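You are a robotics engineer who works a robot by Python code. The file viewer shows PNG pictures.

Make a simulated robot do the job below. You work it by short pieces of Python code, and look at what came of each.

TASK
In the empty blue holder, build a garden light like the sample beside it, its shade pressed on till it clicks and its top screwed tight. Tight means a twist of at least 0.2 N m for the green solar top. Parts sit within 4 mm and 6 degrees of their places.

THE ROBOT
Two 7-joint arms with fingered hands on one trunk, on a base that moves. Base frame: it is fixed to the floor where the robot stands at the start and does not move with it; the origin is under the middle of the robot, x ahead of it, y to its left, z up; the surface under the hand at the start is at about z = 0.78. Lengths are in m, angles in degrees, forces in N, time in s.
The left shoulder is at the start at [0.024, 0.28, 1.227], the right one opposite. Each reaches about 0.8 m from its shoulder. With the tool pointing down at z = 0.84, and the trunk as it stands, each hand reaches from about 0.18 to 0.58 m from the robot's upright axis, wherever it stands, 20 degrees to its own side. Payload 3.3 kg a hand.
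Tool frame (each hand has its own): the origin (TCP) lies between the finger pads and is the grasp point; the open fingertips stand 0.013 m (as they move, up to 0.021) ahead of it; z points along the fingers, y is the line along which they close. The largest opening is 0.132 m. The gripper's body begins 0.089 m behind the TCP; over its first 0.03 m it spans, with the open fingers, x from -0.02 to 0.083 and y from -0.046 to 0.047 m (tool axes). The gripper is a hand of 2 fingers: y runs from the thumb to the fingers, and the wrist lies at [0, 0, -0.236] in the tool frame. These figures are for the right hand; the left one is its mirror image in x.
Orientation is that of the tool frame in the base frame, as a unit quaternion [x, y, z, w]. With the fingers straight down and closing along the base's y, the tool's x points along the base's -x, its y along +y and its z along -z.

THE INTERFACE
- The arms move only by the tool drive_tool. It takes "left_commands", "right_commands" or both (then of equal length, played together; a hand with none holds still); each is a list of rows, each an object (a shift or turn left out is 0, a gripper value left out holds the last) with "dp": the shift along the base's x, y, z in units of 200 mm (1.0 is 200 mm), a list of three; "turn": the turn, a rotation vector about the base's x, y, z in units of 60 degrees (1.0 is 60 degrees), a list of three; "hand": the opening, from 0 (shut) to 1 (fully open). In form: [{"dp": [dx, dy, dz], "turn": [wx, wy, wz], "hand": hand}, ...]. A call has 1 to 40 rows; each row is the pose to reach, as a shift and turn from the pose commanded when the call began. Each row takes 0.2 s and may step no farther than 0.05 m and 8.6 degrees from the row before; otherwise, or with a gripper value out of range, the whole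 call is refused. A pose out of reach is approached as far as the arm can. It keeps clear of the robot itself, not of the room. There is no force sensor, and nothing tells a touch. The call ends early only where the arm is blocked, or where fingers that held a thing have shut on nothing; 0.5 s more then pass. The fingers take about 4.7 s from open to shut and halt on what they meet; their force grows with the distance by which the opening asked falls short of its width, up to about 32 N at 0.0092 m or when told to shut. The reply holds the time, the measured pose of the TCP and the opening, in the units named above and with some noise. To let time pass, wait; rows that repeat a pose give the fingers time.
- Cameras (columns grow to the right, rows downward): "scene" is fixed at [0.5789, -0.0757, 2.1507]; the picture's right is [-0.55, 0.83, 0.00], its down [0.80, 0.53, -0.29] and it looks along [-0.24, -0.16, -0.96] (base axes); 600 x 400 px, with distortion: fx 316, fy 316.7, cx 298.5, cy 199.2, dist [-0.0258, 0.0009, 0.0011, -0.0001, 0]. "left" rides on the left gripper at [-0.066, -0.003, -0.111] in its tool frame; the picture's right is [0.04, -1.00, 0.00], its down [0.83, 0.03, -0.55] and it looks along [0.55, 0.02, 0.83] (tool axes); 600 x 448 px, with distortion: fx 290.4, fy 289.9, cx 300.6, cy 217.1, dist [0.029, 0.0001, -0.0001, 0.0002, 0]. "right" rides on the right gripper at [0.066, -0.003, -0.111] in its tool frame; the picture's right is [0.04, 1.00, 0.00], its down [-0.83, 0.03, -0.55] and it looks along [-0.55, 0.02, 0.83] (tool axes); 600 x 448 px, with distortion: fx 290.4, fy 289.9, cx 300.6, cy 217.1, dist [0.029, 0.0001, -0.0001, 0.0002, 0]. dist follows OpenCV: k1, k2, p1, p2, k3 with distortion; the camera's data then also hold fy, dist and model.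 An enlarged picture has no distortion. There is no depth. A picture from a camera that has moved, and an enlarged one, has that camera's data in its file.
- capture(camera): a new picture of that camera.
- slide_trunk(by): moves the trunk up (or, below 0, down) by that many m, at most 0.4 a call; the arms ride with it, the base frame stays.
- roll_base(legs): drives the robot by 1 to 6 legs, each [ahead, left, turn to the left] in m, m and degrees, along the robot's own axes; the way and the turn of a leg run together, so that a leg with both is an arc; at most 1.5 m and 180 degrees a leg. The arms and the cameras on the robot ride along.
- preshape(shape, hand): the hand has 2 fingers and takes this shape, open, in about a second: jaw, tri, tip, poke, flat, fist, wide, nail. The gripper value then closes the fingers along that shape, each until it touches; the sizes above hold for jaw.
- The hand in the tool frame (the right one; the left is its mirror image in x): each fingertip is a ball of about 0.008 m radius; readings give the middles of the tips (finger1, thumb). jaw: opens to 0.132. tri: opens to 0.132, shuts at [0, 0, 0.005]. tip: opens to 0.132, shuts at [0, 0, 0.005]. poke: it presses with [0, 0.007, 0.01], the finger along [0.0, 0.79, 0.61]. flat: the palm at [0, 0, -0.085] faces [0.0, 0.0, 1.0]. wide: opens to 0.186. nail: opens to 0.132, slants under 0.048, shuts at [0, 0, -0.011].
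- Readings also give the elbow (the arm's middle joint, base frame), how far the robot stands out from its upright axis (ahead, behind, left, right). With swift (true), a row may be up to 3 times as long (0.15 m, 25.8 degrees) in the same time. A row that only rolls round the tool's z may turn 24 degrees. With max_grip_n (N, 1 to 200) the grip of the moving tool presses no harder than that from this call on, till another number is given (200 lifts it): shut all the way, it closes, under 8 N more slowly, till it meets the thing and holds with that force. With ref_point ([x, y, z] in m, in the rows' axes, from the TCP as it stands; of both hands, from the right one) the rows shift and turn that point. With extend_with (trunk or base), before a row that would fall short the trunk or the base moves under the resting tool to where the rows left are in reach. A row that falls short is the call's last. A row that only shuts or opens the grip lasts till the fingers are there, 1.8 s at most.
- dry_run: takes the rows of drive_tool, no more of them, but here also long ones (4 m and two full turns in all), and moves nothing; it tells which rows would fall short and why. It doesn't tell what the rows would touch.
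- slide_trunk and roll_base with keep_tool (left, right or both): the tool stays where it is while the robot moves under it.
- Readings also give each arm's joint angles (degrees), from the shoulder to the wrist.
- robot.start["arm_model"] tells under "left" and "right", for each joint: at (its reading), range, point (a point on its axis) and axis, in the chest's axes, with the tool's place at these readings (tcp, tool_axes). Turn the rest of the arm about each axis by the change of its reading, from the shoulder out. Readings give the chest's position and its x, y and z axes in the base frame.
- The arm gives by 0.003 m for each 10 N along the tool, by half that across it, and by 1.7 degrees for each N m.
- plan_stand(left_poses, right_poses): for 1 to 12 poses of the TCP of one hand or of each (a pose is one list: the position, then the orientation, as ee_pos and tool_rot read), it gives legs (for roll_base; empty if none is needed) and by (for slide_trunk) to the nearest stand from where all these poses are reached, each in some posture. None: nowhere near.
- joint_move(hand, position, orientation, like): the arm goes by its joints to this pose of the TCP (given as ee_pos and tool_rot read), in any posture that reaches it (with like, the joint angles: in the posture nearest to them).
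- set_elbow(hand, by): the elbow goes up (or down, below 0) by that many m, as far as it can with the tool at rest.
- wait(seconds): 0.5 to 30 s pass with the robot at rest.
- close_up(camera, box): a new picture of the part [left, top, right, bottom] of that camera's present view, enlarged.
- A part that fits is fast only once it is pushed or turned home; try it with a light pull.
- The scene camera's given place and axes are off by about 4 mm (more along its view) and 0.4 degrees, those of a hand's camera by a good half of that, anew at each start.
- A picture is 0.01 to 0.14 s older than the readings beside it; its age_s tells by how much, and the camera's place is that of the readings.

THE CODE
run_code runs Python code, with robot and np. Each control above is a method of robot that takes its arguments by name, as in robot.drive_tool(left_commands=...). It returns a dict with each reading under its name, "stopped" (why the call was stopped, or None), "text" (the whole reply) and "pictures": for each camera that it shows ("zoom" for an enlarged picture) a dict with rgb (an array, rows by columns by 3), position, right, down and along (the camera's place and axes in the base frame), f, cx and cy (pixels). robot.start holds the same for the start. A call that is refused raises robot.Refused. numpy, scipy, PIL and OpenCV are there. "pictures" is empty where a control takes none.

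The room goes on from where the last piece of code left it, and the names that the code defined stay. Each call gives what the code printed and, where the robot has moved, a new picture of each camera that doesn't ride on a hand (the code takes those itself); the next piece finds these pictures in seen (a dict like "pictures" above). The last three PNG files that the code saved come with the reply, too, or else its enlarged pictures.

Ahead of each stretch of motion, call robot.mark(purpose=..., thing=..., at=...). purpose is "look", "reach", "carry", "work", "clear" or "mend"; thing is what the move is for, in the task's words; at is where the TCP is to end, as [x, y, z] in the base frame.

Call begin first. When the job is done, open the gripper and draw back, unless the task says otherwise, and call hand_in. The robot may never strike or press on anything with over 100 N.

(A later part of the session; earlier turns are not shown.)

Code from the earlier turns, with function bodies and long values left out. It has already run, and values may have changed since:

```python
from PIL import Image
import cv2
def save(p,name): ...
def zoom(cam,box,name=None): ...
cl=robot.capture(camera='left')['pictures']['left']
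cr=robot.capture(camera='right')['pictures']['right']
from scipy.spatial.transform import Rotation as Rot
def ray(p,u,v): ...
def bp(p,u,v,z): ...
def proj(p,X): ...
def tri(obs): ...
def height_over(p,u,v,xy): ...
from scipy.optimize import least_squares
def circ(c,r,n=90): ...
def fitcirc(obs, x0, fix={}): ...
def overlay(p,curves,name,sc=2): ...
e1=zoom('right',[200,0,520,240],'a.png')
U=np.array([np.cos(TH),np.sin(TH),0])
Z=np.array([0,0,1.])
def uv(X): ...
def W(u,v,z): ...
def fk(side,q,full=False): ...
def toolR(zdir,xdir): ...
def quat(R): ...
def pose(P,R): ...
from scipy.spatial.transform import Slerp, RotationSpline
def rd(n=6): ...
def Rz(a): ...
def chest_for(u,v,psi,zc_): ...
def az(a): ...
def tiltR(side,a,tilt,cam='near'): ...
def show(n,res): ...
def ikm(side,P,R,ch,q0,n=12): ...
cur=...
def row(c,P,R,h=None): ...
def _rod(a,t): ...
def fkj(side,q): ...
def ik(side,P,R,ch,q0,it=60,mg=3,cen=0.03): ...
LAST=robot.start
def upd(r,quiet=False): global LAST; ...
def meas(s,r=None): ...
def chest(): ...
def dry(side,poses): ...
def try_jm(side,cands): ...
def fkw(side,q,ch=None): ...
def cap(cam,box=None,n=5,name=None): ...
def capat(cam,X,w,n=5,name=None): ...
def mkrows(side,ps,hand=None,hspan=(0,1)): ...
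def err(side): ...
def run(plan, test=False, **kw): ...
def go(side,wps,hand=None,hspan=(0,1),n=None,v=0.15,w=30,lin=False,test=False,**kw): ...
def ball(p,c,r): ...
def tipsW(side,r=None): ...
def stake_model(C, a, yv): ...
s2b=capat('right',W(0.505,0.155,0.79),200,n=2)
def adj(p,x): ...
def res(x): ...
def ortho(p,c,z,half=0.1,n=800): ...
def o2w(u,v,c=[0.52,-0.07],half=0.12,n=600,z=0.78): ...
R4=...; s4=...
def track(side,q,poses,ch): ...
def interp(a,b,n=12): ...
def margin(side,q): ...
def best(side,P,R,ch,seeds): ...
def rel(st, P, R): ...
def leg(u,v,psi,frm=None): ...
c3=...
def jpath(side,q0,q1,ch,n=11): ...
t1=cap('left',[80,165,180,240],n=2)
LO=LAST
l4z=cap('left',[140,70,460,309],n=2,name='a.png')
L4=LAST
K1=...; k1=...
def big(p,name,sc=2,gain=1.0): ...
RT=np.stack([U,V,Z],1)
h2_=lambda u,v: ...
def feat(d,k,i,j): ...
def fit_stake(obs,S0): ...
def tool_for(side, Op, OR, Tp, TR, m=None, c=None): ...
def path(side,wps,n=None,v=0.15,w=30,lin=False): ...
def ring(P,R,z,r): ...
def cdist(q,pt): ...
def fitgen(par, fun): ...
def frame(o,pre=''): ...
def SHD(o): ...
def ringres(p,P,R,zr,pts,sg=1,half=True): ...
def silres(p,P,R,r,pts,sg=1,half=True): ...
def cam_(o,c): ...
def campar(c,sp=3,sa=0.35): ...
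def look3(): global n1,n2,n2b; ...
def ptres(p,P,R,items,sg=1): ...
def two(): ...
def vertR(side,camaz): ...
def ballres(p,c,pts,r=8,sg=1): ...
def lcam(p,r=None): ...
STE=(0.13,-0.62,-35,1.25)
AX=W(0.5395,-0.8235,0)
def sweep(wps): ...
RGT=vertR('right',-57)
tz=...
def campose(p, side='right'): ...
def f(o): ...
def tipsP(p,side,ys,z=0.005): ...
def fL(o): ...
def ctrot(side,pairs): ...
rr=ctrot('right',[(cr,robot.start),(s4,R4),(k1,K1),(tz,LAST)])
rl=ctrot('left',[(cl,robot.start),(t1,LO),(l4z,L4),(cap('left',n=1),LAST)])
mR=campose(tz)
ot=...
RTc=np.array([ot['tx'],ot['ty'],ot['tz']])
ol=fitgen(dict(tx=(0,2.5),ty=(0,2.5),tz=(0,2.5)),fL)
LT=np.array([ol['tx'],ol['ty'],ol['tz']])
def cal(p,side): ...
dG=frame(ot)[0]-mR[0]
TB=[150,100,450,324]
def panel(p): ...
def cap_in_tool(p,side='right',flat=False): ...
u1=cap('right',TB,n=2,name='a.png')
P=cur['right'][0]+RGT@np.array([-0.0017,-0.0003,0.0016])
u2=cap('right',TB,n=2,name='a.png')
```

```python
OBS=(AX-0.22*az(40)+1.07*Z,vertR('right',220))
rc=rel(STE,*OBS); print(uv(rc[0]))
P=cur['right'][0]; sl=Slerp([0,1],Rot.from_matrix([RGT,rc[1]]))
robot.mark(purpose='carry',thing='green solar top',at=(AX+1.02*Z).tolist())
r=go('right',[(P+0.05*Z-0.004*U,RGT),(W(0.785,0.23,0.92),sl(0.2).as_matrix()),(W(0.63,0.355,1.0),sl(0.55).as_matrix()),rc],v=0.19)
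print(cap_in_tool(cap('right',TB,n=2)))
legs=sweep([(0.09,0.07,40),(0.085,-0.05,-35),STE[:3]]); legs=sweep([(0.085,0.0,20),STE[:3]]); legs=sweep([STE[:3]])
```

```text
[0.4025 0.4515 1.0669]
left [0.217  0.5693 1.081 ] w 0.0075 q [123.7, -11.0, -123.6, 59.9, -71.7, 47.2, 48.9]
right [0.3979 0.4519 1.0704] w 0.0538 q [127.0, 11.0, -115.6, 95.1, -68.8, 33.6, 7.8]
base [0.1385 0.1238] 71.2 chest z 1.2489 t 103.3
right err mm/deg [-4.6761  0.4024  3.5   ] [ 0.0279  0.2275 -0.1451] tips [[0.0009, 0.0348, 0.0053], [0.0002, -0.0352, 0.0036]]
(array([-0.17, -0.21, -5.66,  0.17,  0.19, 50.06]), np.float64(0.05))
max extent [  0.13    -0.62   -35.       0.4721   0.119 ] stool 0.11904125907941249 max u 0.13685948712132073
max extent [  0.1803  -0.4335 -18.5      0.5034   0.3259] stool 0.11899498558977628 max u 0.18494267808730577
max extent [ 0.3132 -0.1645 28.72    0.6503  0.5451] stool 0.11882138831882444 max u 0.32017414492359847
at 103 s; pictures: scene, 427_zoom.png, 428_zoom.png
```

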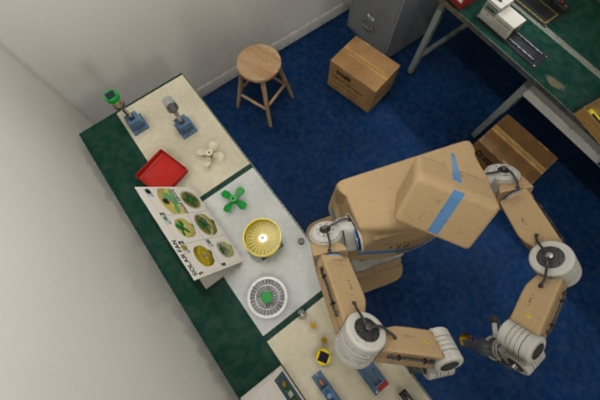

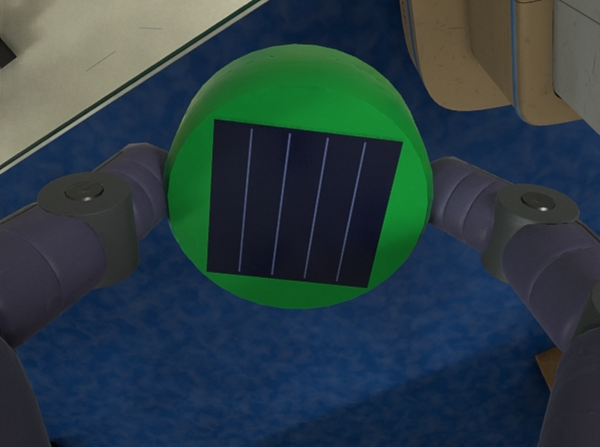

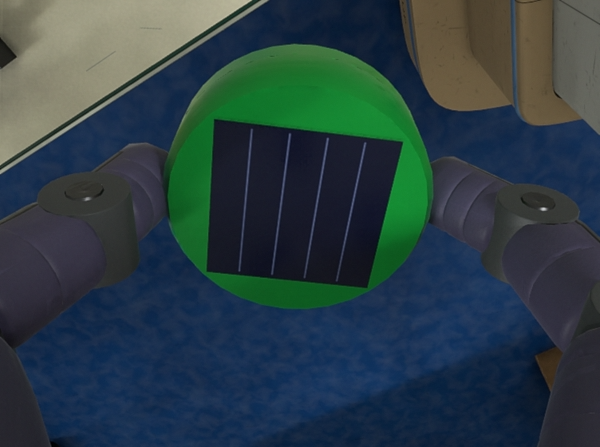

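```python
Image.fromarray(cv2.resize(c3['rgb'][330:448,480:600],None,fx=6,fy=6,interpolation=cv2.INTER_CUBIC)).save('a.png')
for q in [(560,372),(597,392)]:
    for z in [0,0.2,0.5]: print(q,uv(bp(c3,*q,z)))
print(uv(bp(cr,110,5,0)),uv(bp(cr,110,5,0.21)))
for w_ in [(0.0,-0.1,-20),(0.0,-0.15,-15),(-0.02,-0.2,-20)]: sweep([w_,(0.12,-0.612,-35)])
```

```text
(560, 372) [ 0.3466 -1.4535  0.    ]
(560, 372) [ 0.3571 -1.2741  0.2   ]
(560, 372) [ 0.3728 -1.005   0.5   ]
(597, 392) [ 0.2565 -1.5209  0.    ]
(597, 392) [ 0.282  -1.3303  0.2   ]
(597, 392) [ 0.3202 -1.0443  0.5   ]
[ 0.5081 -0.8119  0.    ] [ 0.4731 -0.7077  0.21  ]
max extent [ 0.1416  0.0511 48.4     0.4845  0.7157] stool 0.11985620862111362 max u 0.14389236209238324
max extent [ 0.1466  0.0402 49.65    0.4889  0.7072] stool 0.11985478213776718 max u 0.14749638774991486
max extent [ 0.1526  0.0251 48.4     0.4955  0.6923] stool 0.11985687553229585 max u 0.152976453559999
at 103 s; pictures: a.png
```

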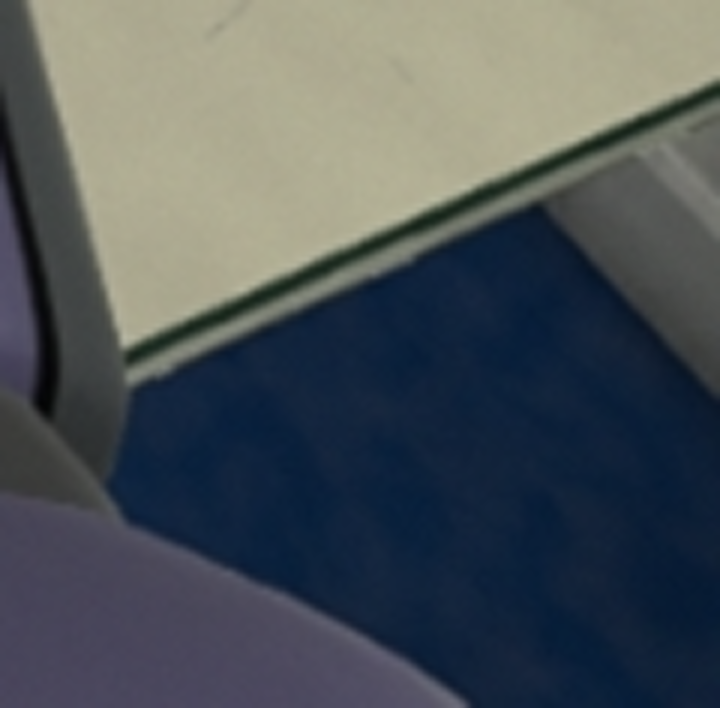

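```python
STE=(0.118,-0.612,-35,1.25)
for w_ in [(0.04,0.03,-20),(0.02,0.0,-15),(0.05,0.03,-25)]: sweep([w_,STE[:3]])
legs=sweep([(0.04,0.03,-20),STE[:3]]); print(legs)
robot.mark(purpose='carry',thing='gold reflector cone',at=(AX+1.02*Z).tolist())
r=upd(robot.roll_base(legs=legs))
for s_ in cur: cur[s_]=meas(s_)
RIM=AX+1.009*Z
w1=cap('left',n=1); w2=cap('right',n=1); Image.fromarray(np.hstack([w1['rgb'],w2['rgb']])).save('c.png')
w1=capat('left',RIM+0.015*Z,170,n=3); w2=capat('right',RIM+0.025*Z,130,n=3); big(w1,'a.png',gain=1.3); big(w2,'b.png',gain=1.3)
```

```text
max extent [ 0.1306  0.087  48.4     0.4735  0.7493] stool 0.11870812322789875 max u 0.13813092485288286
max extent [ 0.1325  0.0867 53.96    0.4718  0.755 ] stool 0.11870590913653573 max u 0.1380766913700025
max extent [ 0.134   0.088  47.15    0.4774  0.7499] stool 0.11871001335564962 max u 0.13883763869947924
max extent [ 0.1306  0.087  48.4     0.4735  0.7493] stool 0.11870812322789875 max u 0.13813092485288286
[[-0.14415947206753713, -0.04685192249188916, -91.2], [0.36668737223477504, -0.5349369366041774, -14.999999999999973]]
left [ 0.5542 -0.8006  1.081 ] w 0.0075 q [123.6, -11.1, -123.6, 59.9, -71.7, 47.3, 48.9]
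right [ 0.3953 -0.9466  1.0704] w 0.0538 q [127.0, 10.5, -115.8, 94.7, -69.0, 33.8, 7.7]
base [ 0.138  -0.6095] -33.0 chest z 1.2481 t 111.1
at 111 s; pictures: scene, c.png, a.png, b.png
```

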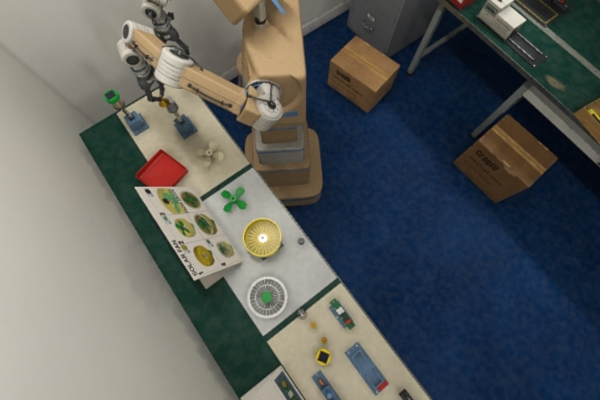

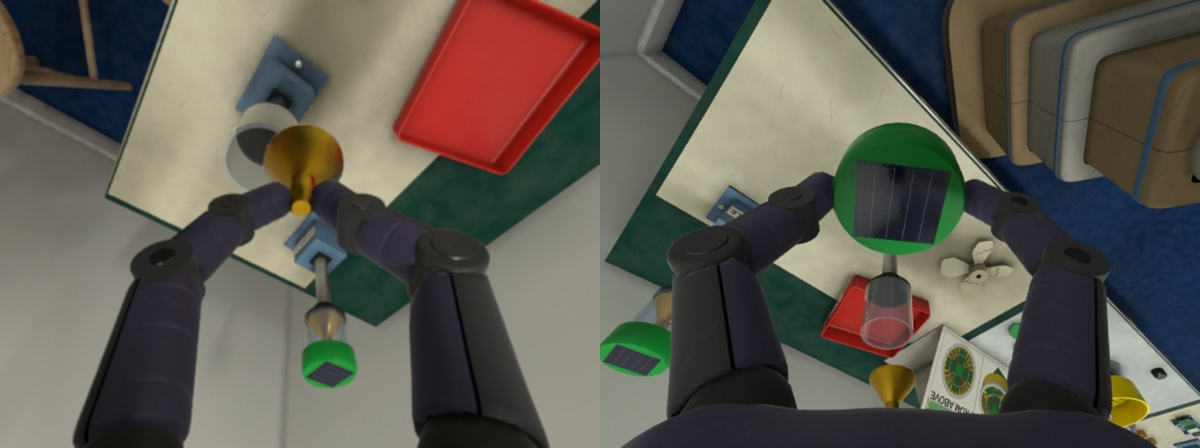

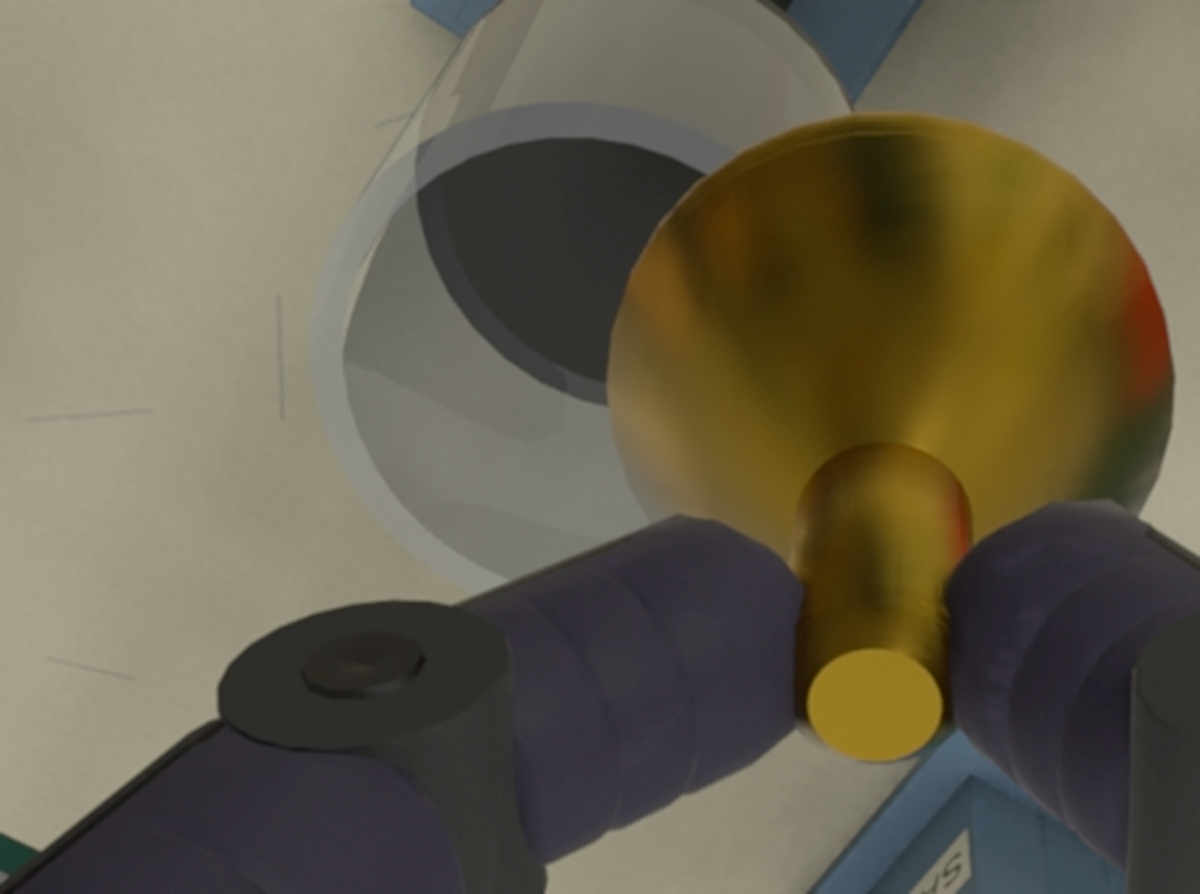

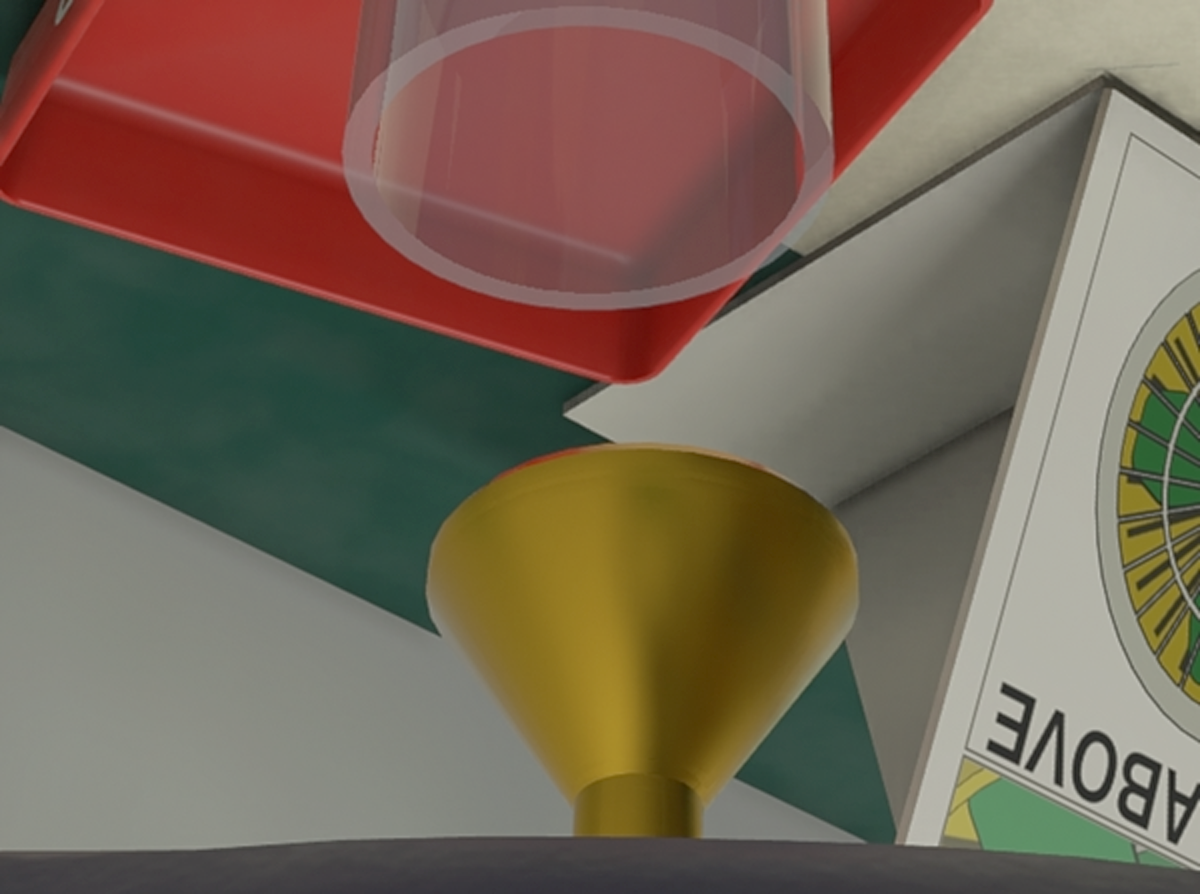

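```python
w1c=cal(w1,'left');w2c=cal(w2,'right')
def f(o):
    P,R=frame(o); Q,QR=frame(o,'p'); a=adj(w1c,cam_(o,'l')); b=adj(w2c,cam_(o,'r'))
    return [ringres(a,P,R,(0,o['Rb']),[(890,112),(740,153),(1030,146)]),silres(a,P,R,o['Rb'],[(607,385),(1175,380)]),ringres(a,P,R,(o['h'],o['rt']),[(807,706),(942,703),(875,648),(875,761)]),ringres(a,P,R,(o['hn'],o['rs']),[(885,442),(815,472),(952,472)]),silres(a,P,R,o['rs'],[(796,530),(972,525)]),
      ringres(a,Q,QR,(0,o['Ri']),[(343,360),(570,138),(420,188),(690,167),(420,528)]),ringres(a,Q,QR,(0,26.2),[(311,350),(565,102),(700,134),(400,548)],1.5),ringres(a,Q,QR,(-52.8,26.2),[(416,200),(480,345),(600,404)]),
      ringres(b,P,R,(0,o['Rb']),[(640,442),(520,464),(765,467)]),silres(b,P,R,o['Rb'],[(426,580),(859,580)]),ringres(b,P,R,(o['hn'],o['rs']),[(638,773)]),silres(b,P,R,o['rs'],[(574,820),(703,820)]),
      ringres(b,Q,QR,(0,o['Ri']),[(373,160),(803,165),(590,25),(590,292)]),ringres(b,Q,QR,(0,26.2),[(342,158),(834,163),(590,5),(590,309)])]
t=uv(meas('left')[0])*1000
CP=dict(Rb=(22.3,None),h=(45.5,None),rt=(4,None),rs=(6.1,None),hn=(21,None),Ri=(22.9,0.1))
o=fitgen(dict(u=(t[0],None),v=(t[1],None),z=(t[2]-46,None),a=(0,None),b=(0,None),pu=(539,None),pv=(-823,None),pz=(1009,None),pa=(0,0.5),pb=(0,0.5),**CP,**campar('r'),**campar('l',0)),f)
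P,R=frame(o); Q,QR=frame(o,'p'); print(uv(Q-P)*1000, uv(campose(w1,'left')[0]))
```

```text
u=555.30(0.79) v=-801.10(0.80) z=1031.67(0.95) a=1.97(0.47) b=-1.07(0.38) pu=537.85(0.89) pv=-826.36(0.92) pz=1004.98(0.97) pa=-0.14(0.28) pb=-0.06(0.30) Rb=22.08(0.14) h=47.71(0.55) rt=4.16(0.08) rs=6.21(0.09) hn=23.37(0.26) Ri=22.98(0.07) r0=-1.59(1.25) r1=-0.74(1.64) r2=-1.21(1.46) r3=0.00(0.28) r4=0.10(0.26) r5=0.09(0.28) l3=0.02(0.25) l4=-0.03(0.26) l5=-0.07(0.32)
res [ 0.1  1.1  0.2 -2.6 -0.5  0.1  0.1 -0.1 -0.1 -0.   0.5 -0.6  0.3 -0.2 -0.3  0.3  0.2  0.7  2.  -1.2 -0.1 -0.1  1.1 -1.4  1.8 -1.7  0.2 -0.1 -0.6
  2.   0.6  0.1 -0.6  0.6 -0.7 -0.6  0.1 -0.1 -0.5 -0.3 -0.2 -0.2]
[-17.4438 -25.2582 -26.6931] [ 0.5532 -0.8009  1.0805]
at 111 s; pictures: none, as the robot has not moved
```

```python
oc1=o
wa=tool_for('left',P,R,Q+0.012*Z,RT,m=campose(w1,'left')); wb=tool_for('left',P,R,Q+0.003*Z,RT,m=campose(w1,'left'))
r=go('left',[wa,wb],n=7)
RBX=None
def look2():
    global w1,w2,RBX
    if RBX is None:
        u_,v_=proj(robot.capture(camera='right')['pictures']['right'],RIM+0.008*Z)[0]; RBX=[u_-55,v_-41,u_+55,v_+41]
    w1=cap('left',[235,105,375,210],n=3); w2=cap('right',RBX,n=3); big(w1,'a.png',gain=1.3); big(w2,'b.png',gain=1.3)
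look2()
```

```text
left [ 0.5369 -0.8235  1.0569] w 0.0075 q [119.7, -12.3, -120.3, 59.4, -69.7, 42.7, 52.5]
right [ 0.3945 -0.9452  1.0694] w 0.0538 q [127.0, 10.5, -115.8, 94.8, -69.0, 33.8, 7.7]
base [ 0.138  -0.6093] -33.0 chest z 1.2481 t 112.8
left err mm/deg [-0.7349  0.6793 -0.4013] [-0.1263 -0.0881  0.0711] tips [[0.0002, 0.0109, 0.0051], [-0.0001, -0.0119, 0.0042]]
at 113 s; pictures: scene, a.png, b.png
```

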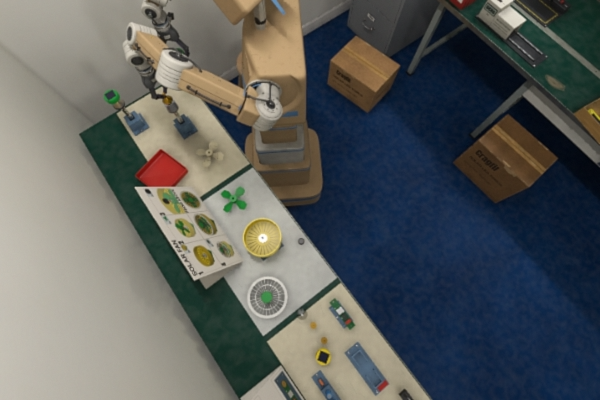

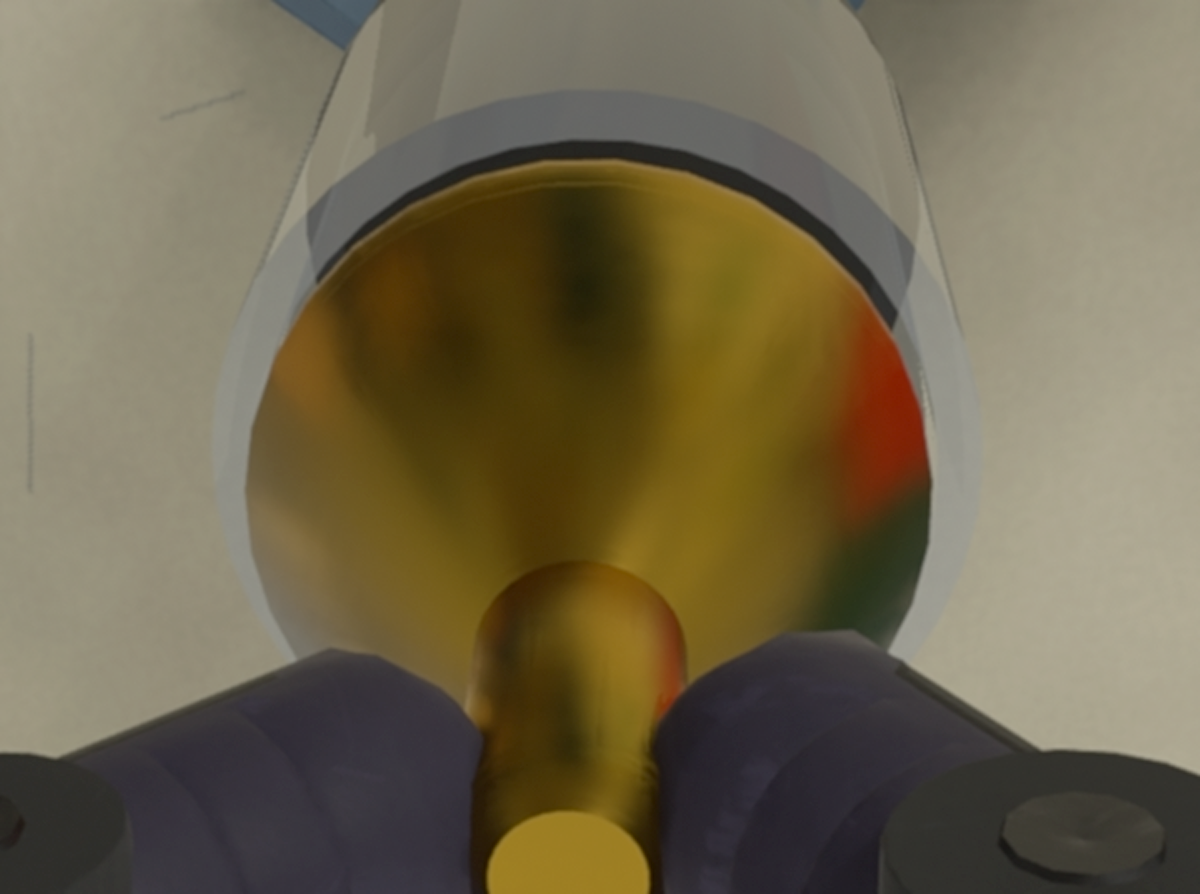

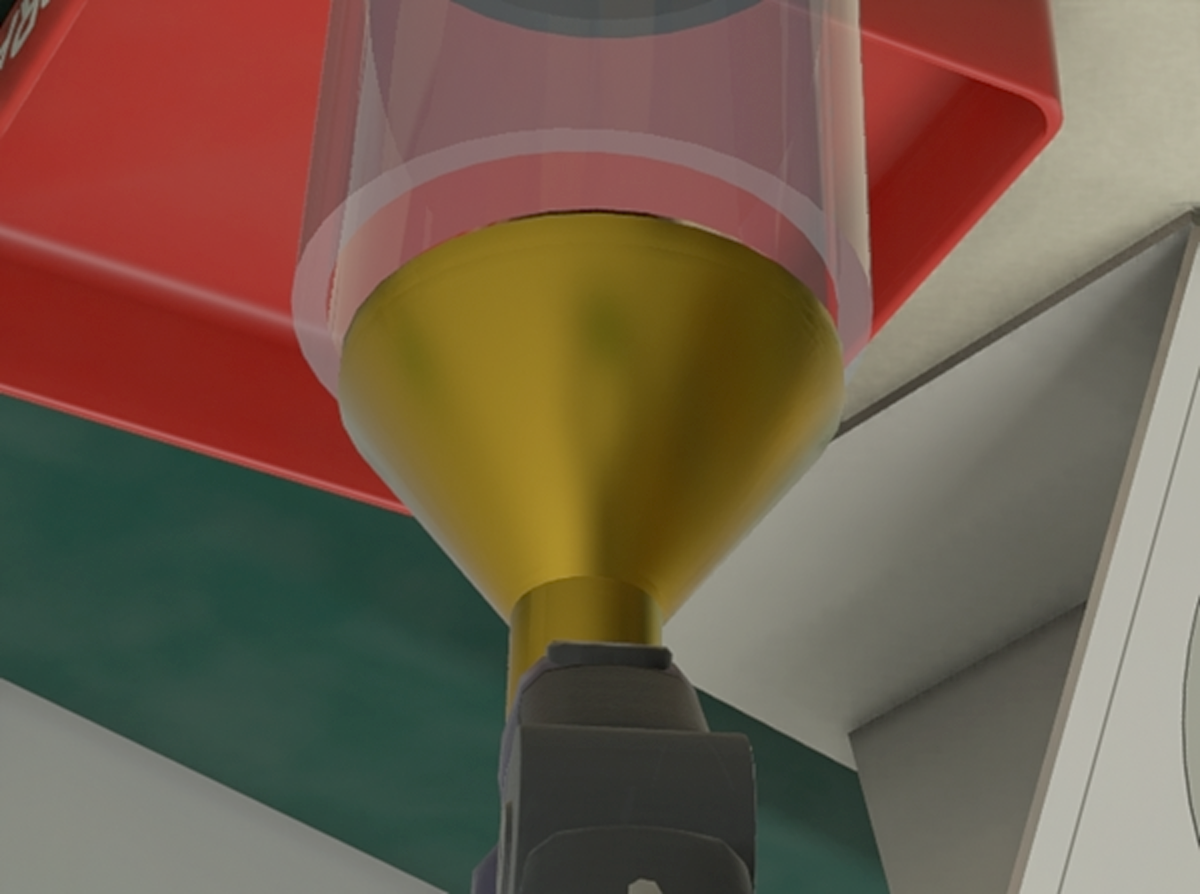

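```python
w1c=cal(w1,'left');w2c=cal(w2,'right')
def f(o):
    P,R=frame(o); Q,QR=frame(o,'p'); a=adj(w1c,cam_(o,'l')); b=adj(w2c,cam_(o,'r'))
    return [ringres(a,P,R,(0,o['Rb']),[(590,158),(400,213),(780,213)]),ringres(a,P,R,(3,o['Rb']),[(245,490),(932,488)]),ringres(a,P,R,(o['h'],o['rt']),[(486,878),(650,876),(569,811)]),ringres(a,P,R,(o['hn'],o['rs']),[(580,560)]),silres(a,P,R,o['rs'],[(474,650),(686,650)]),
      ringres(a,Q,QR,(0,o['Ri']),[(595,140),(400,197),(800,205),(316,280),(895,315)]),ringres(a,Q,QR,(0,26.2),[(212,450),(983,455),(595,89),(400,143),(800,148)],1.5),
      ringres(b,P,R,(0,o['Rb']),[(592,210),(440,245),(745,246)]),ringres(b,P,R,(3,o['Rb']),[(339,385),(845,385)]),ringres(b,P,R,(o['hn'],o['rs']),[(587,575)]),silres(b,P,R,o['rs'],[(510,630),(662,630),(507,710)]),
      ringres(b,Q,QR,(0,o['Ri']),[(328,300),(838,305),(585,151),(420,186),(750,190)]),ringres(b,Q,QR,(0,26.2),[(292,305),(873,305),(585,127)]),ringres(b,Q,QR,(-52.8,26.2),[(600,37)])]
CP=dict(Rb=(22.0,None),h=(47.5,1),rt=(4.15,.1),rs=(6.2,.1),hn=(23.3,.5),Ri=(22.95,0.1))
o=fitgen(dict(u=(538,None),v=(-826,None),z=(1009,None),a=(0,None),b=(0,None),pu=(538,None),pv=(-826,None),pz=(1005,None),pa=(0,0.5),pb=(0,0.5),**CP,**campar('r'),**campar('l',0)),f)
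P,R=frame(o); Q,QR=frame(o,'p'); print(uv(Q-P)*1000, uv(campose(w1,'left')[0]))
```

```text
u=535.63(0.90) v=-825.18(0.91) z=1010.34(0.61) a=-0.53(0.39) b=-0.21(0.35) pu=536.52(0.92) pv=-826.02(0.90) pz=1004.66(0.69) pa=-0.16(0.36) pb=-0.15(0.35) Rb=22.35(0.09) h=47.31(0.46) rt=4.15(0.06) rs=6.23(0.06) hn=22.79(0.21) Ri=23.00(0.06) r0=-3.75(1.38) r1=-0.18(1.59) r2=-1.39(1.25) r3=-0.07(0.28) r4=0.19(0.26) r5=0.07(0.31) l3=0.12(0.31) l4=-0.06(0.31) l5=0.05(0.35)
res [ 0.4 -0.4  0.6  0.5 -0.3 -0.  -0.   0.   0.1 -0.  -0.1  0.3  0.5  0.5 -0.4 -0.7  0.1  0.7 -0.  -1.4 -0.9  1.1 -0.9 -1.1  0.1 -0.6  0.3  0.4  0.1
 -0.1 -0.1  0.4 -0.  -0.4  0.8  0.1  0.1 -0.1 -0.1]
[ 0.897  -0.8454 -5.6797] [ 0.5346 -0.8237  1.0576]
at 113 s; pictures: none, as the robot has not moved
```

```python
P0,R0=cur['left']
dl=W(0.0009,-0.00085,0)
r=go('left',[(P0+dl-0.004*Z,R0)],n=4)
look2()
```

```text
left [ 0.5371 -0.8247  1.054 ] w 0.0075 q [119.2, -12.6, -120.7, 58.8, -69.4, 42.7, 52.3]
right [ 0.3944 -0.9452  1.0694] w 0.0538 q [127.0, 10.5, -115.8, 94.8, -69.0, 33.8, 7.7]
base [ 0.138  -0.6093] -33.0 chest z 1.2489 t 113.8
left err mm/deg [-1.4166  0.3325  0.6987] [-0.2711 -0.1653  0.0056] tips [[0.0002, 0.0109, 0.0051], [-0.0001, -0.0119, 0.0042]]
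at 114 s; pictures: scene, a.png, b.png
```

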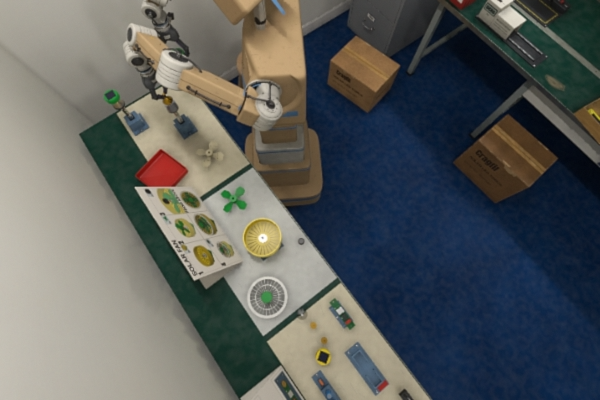

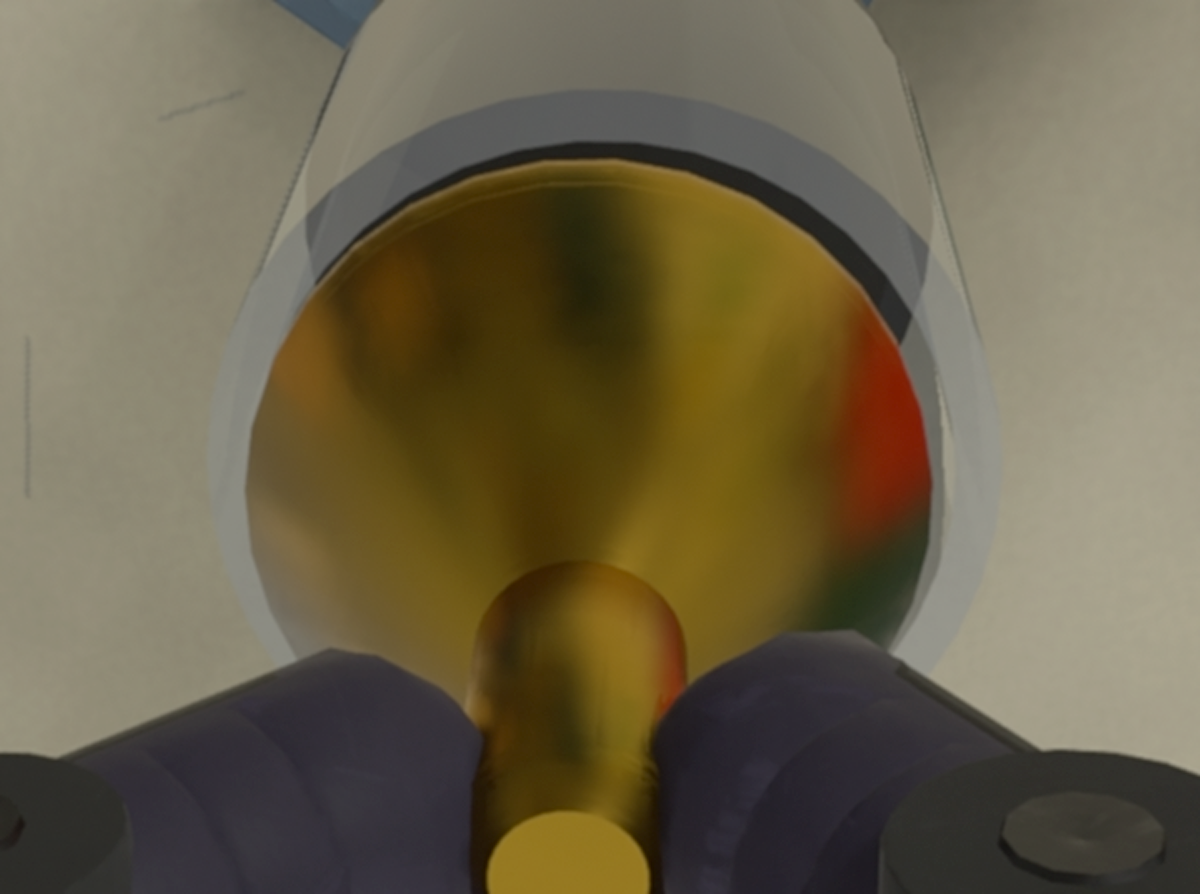

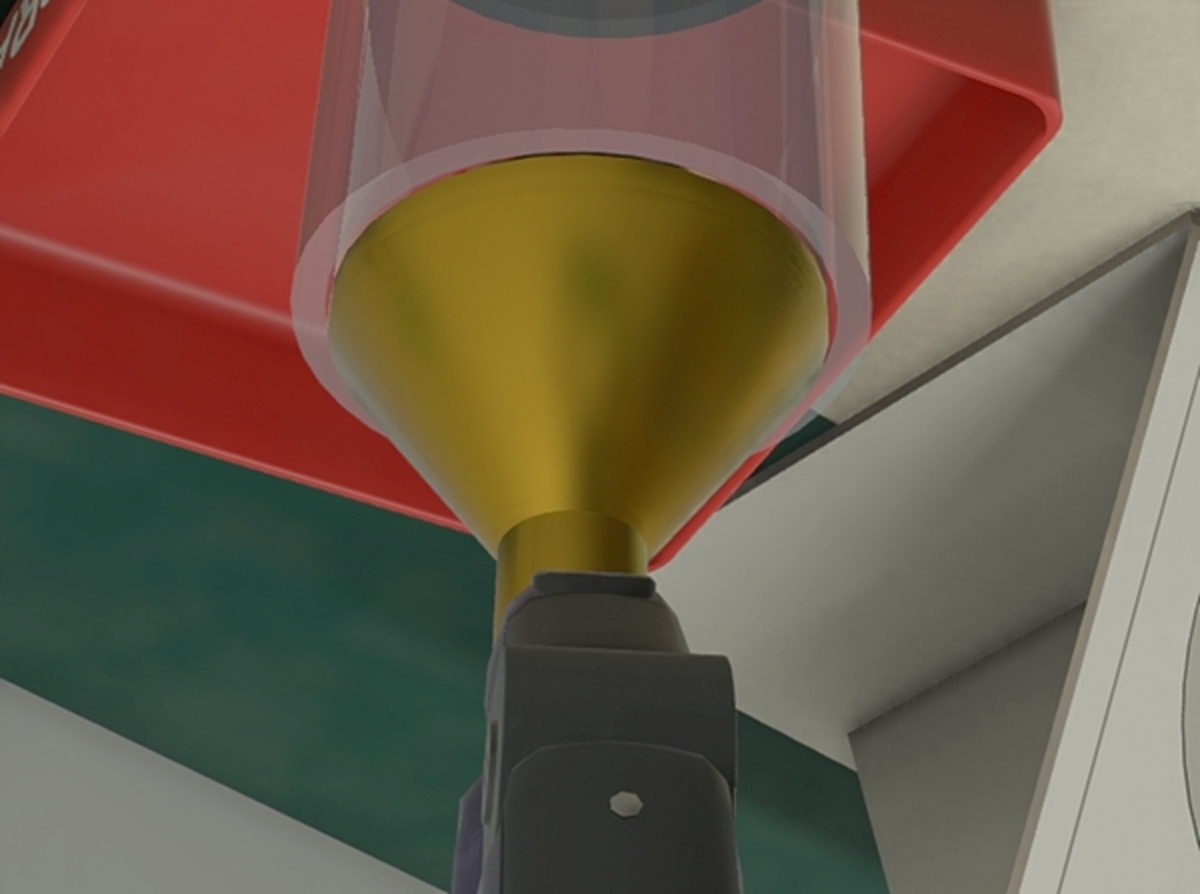

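```python
P0,R0=cur['left']; ZRIM=P0[2]
dl=0.00095*az(35)+0.00025*az(130)
r=go('left',[(P0+dl,R0),(P0+dl-0.010*Z,R0)],n=7)
look2()
```

```text
left [ 0.5373 -0.8244  1.0443] w 0.0075 q [117.9, -12.2, -120.5, 59.4, -68.9, 41.1, 52.7]
right [ 0.3944 -0.9453  1.0694] w 0.0538 q [127.0, 10.5, -115.8, 94.8, -69.0, 33.8, 7.7]
base [ 0.138  -0.6093] -33.0 chest z 1.2489 t 115.5
left err mm/deg [-1.8196 -0.1141  0.9987] [-0.2711 -0.1653  0.0056] tips [[0.0002, 0.0109, 0.0051], [-0.0001, -0.0119, 0.0042]]
at 116 s; pictures: scene, a.png, b.png
```

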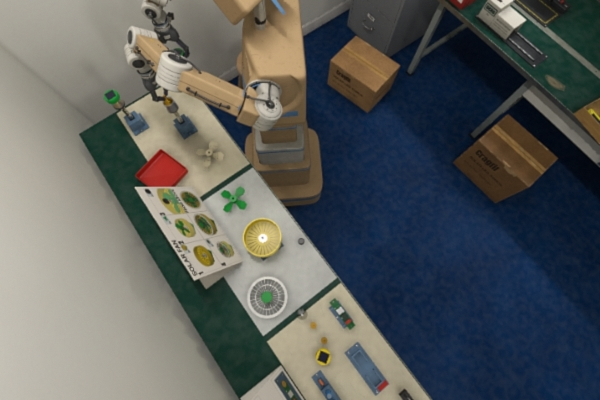

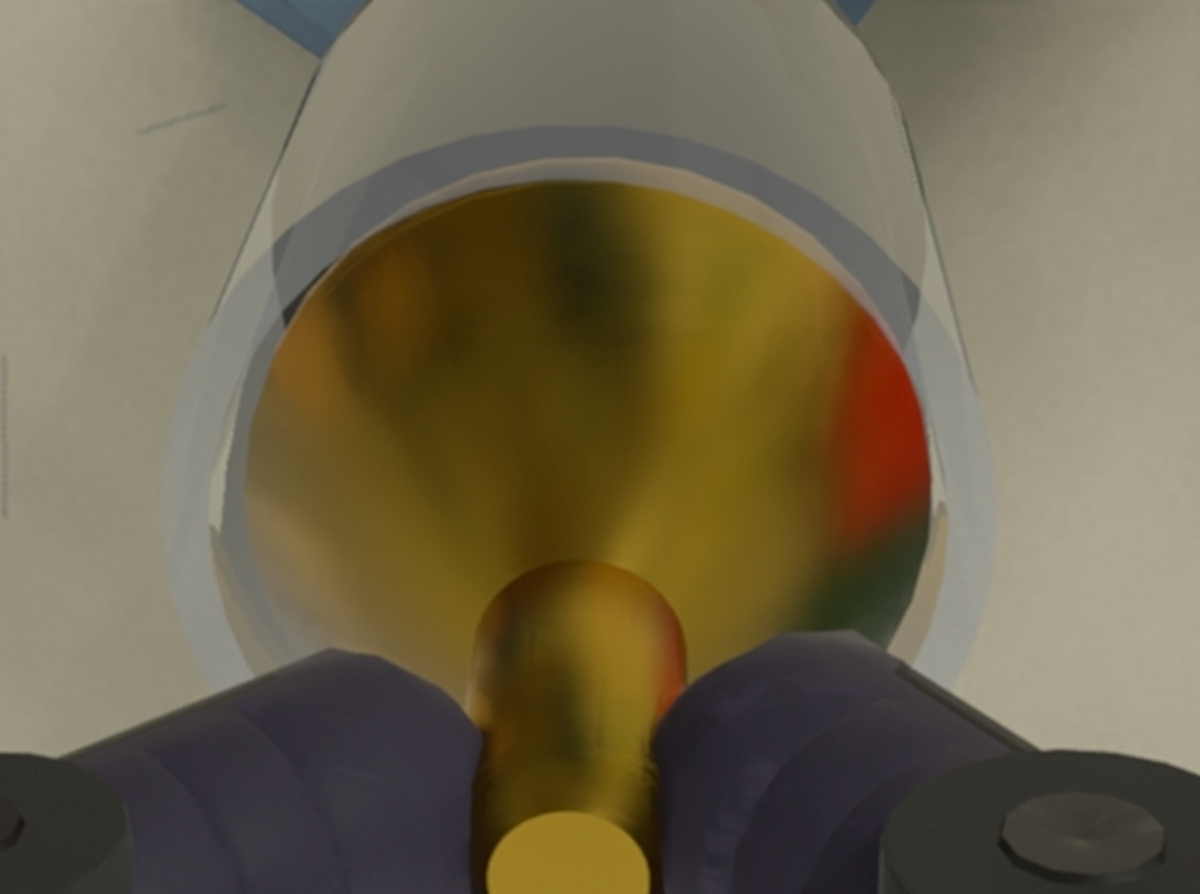

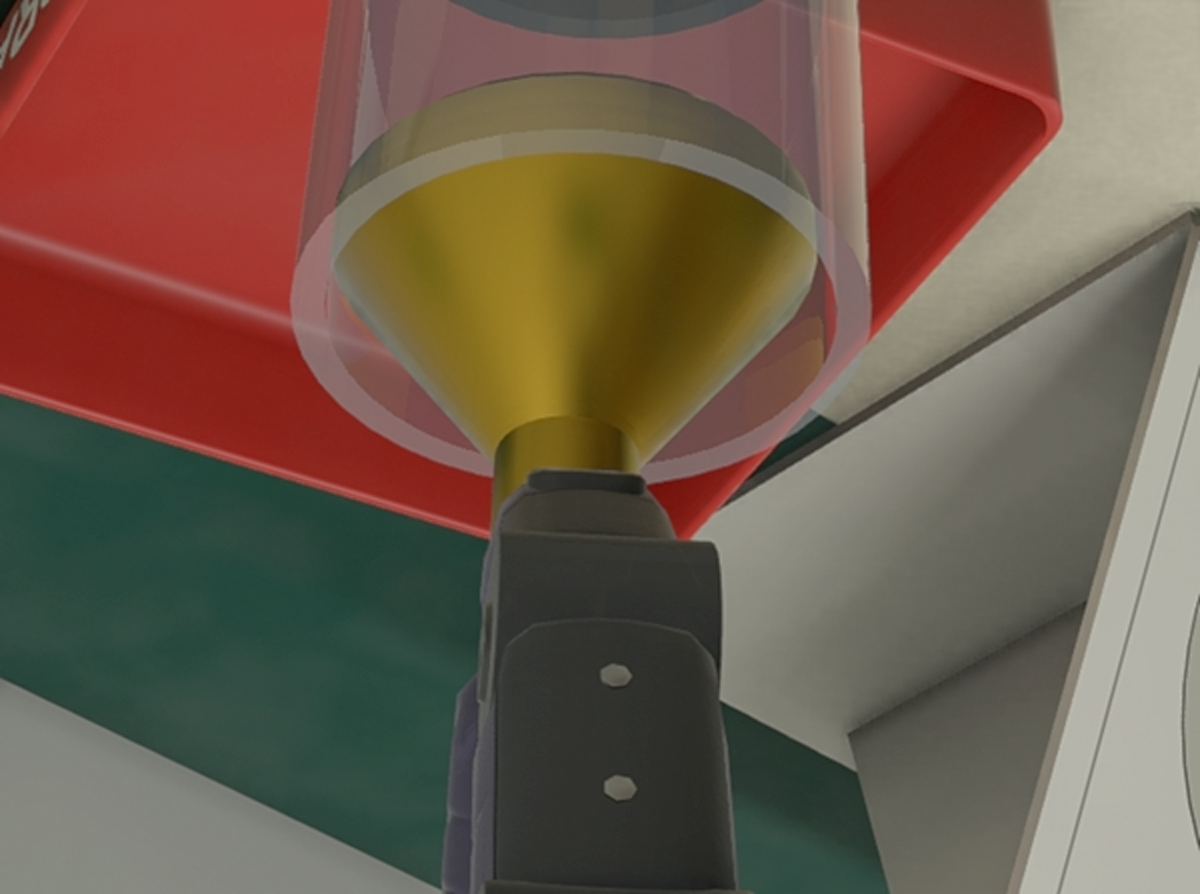

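```python
P0,R0=cur['left']
P1=P0-0.0255*Z-0.0003*az(35)+0.0004*az(130)
r=go('left',[(P1,R0)],n=6)
u_,v_=proj(robot.capture(camera='right')['pictures']['right'],RIM-0.022*Z)[0]; RB2=[u_-75,v_-56,u_+75,v_+56]
A=np.hstack([cap('left',[215,100,395,234],n=2)['rgb'][:446],cap('right',RB2,n=2)['rgb'][:446]]); Image.fromarray(A).save('a.png')
```

```text
left [ 0.5359 -0.8234  1.0181] w 0.0075 q [114.6, -11.3, -119.9, 61.1, -67.4, 36.9, 54.2]
right [ 0.3944 -0.9452  1.0695] w 0.0538 q [127.0, 10.5, -115.8, 94.8, -69.0, 33.8, 7.7]
base [ 0.138  -0.6093] -33.0 chest z 1.2489 t 117.6
left err mm/deg [-2.7657  0.8241  0.2987] [-0.2711 -0.1653  0.0056] tips [[0.0002, 0.0109, 0.0051], [-0.0001, -0.0119, 0.0042]]
at 118 s; pictures: scene, a.png
```

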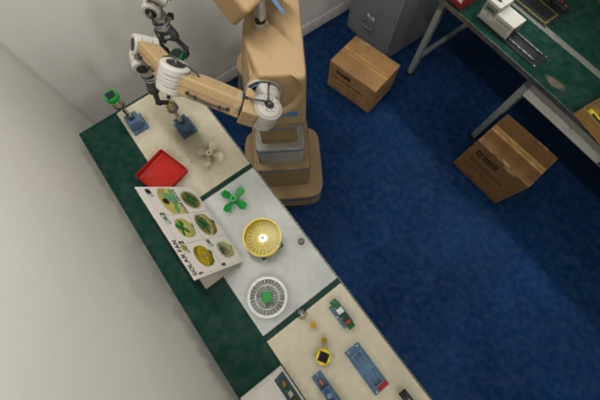

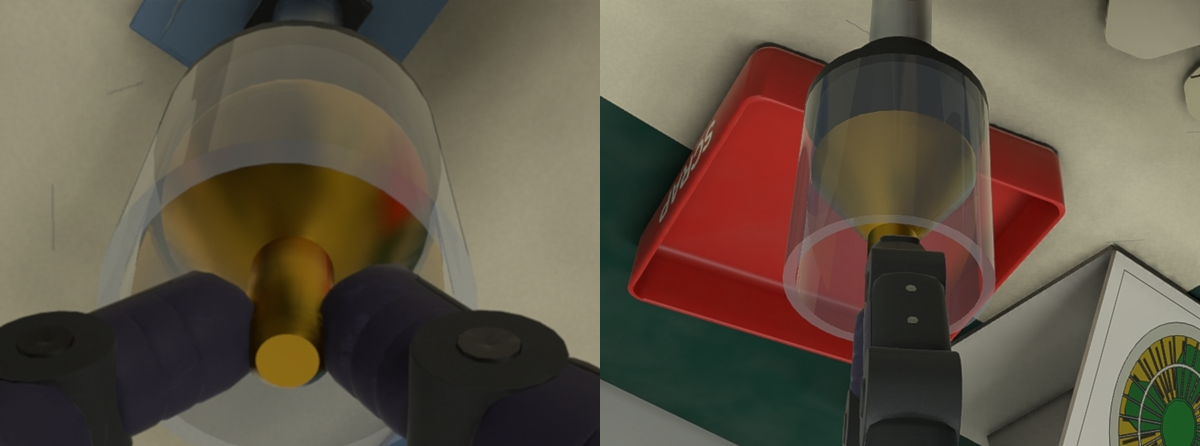

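```python
robot.mark(purpose='clear',thing='gold reflector cone',at=(cur['left'][0]+0.05*Z).tolist())
r=run({'left':([cur['left']],0.016)})
B=np.hstack([cap('left',[215,100,395,234],n=2)['rgb'][:446],cap('right',RB2,n=2)['rgb'][:446]]); Image.fromarray(np.vstack([A,B])).save('a.png')
```

```text
left [ 0.5359 -0.8234  1.0182] w 0.014 q [114.6, -11.3, -119.9, 61.1, -67.4, 36.9, 54.2]
right [ 0.3944 -0.9452  1.0694] w 0.0538 q [127.0, 10.5, -115.8, 94.8, -69.0, 33.8, 7.7]
base [ 0.138  -0.6093] -33.0 chest z 1.2489 t 118.6
left err mm/deg [-2.7657  0.8241  0.3987] [-0.2711 -0.1653  0.0056] tips [[-0.0002, 0.0162, 0.0056], [0.0005, -0.0165, 0.0051]]
at 119 s; pictures: scene, a.png
```

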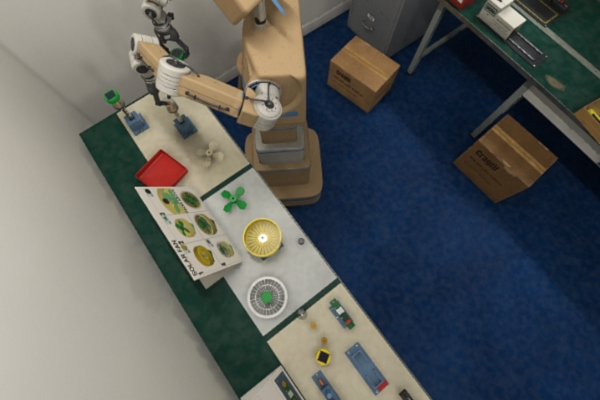

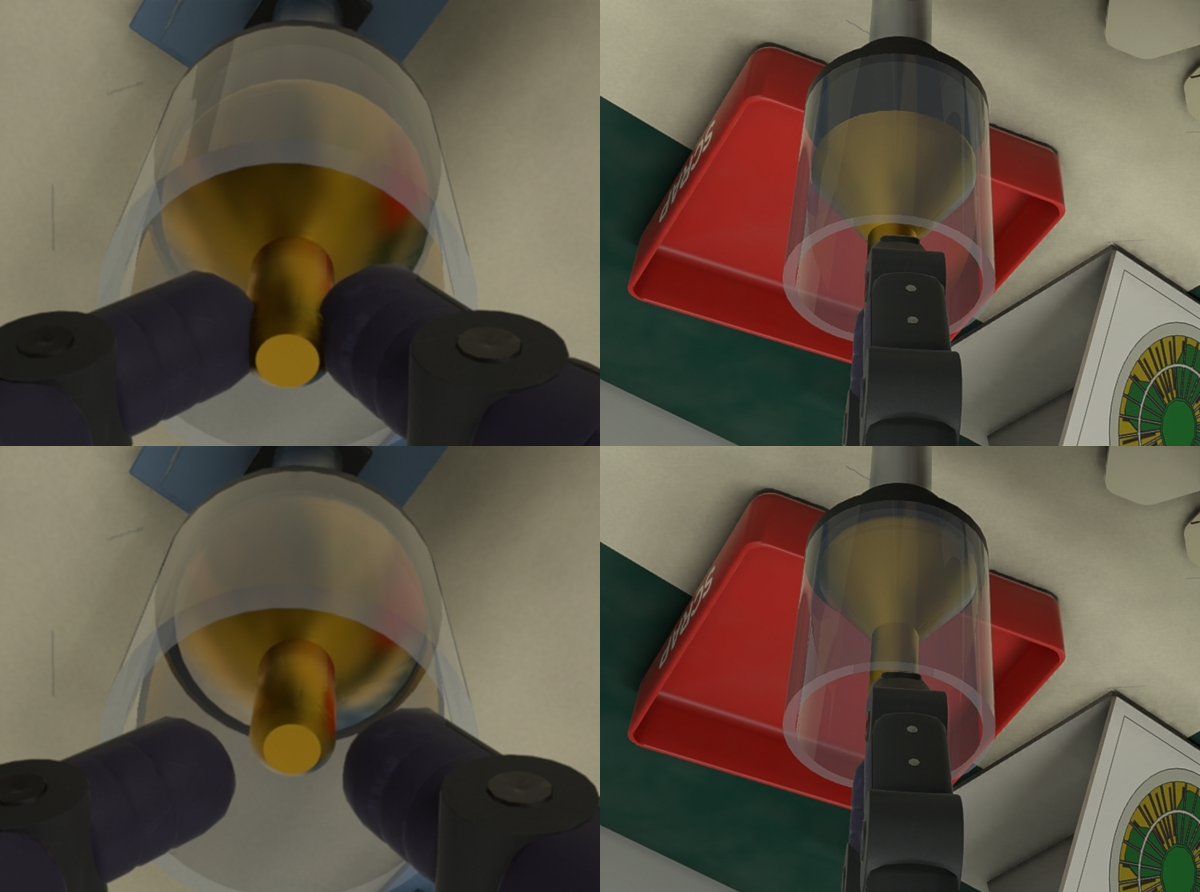

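```python
STG=(0.145,-0.62,-14,1.25)
legs=sweep([STG[:3]])
P0,R0=cur['left']
r=go('left',[(P0+0.05*Z,R0)],hand=0.03,hspan=(0.3,1),n=4)
robot.mark(purpose='carry',thing='green solar top',at=(AX+1.02*Z).tolist())
r=upd(robot.roll_base(legs=legs))
for s_ in cur: cur[s_]=meas(s_)
AX=W(0.5385,-0.8245,0)
LOB=(AX-0.115*az(-72)+0.985*Z,tiltR('left',-72,45))
for ca in [25,35,45]:
    sl=[(cur['right'][0]+(AX+1.045*Z-cur['right'][0])*s,vertR('right',239+(ca+360-239)*s)) for s in [0.33,0.66,1]]
    print(ca,dry('right',sl+[(AX+1.02*Z,sl[-1][1])]),np.round(track('right',np.array(LAST['right_joint angles']),sl,chest())[0]))
print(dry('left',[LOB]))
```

```text
max extent [  0.1383  -0.6098 -32.05     0.4784   0.137 ] stool 0.13490715970782036 max u 0.14500007972512455
left [ 0.5385 -0.8237  1.0687] w 0.0286 q [120.8, -13.4, -121.3, 56.6, -71.0, 45.3, 50.2]
right [ 0.3944 -0.9453  1.0694] w 0.0538 q [127.0, 10.5, -115.8, 94.7, -69.0, 33.8, 7.7]
base [ 0.138  -0.6093] -33.0 chest z 1.2489 t 120.0
left err mm/deg [-0.1952  0.4741  0.8987] [-0.2711 -0.1653  0.0056] tips [[0.0001, 0.0229, 0.0059], [-0.0002, -0.023, 0.005]]
left [ 0.5932 -0.6904  1.0695] w 0.029 q [120.8, -13.1, -121.0, 57.0, -71.1, 45.0, 50.3]
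right [ 0.4974 -0.854   1.0703] w 0.0538 q [127.0, 10.5, -115.8, 94.8, -69.1, 33.7, 7.8]
base [ 0.1463 -0.6189] -13.9 chest z 1.249 t 121.6
25 every row is in reach [ 132.   -6. -141.   85.  -36.   45. -125.]
35 every row is in reach [ 133.   -7. -142.   85.  -34.   46. -134.]
45 every row is in reach [ 133.   -7. -144.   85.  -32.   46. -142.]
every row is in reach
at 122 s; pictures: scene
```

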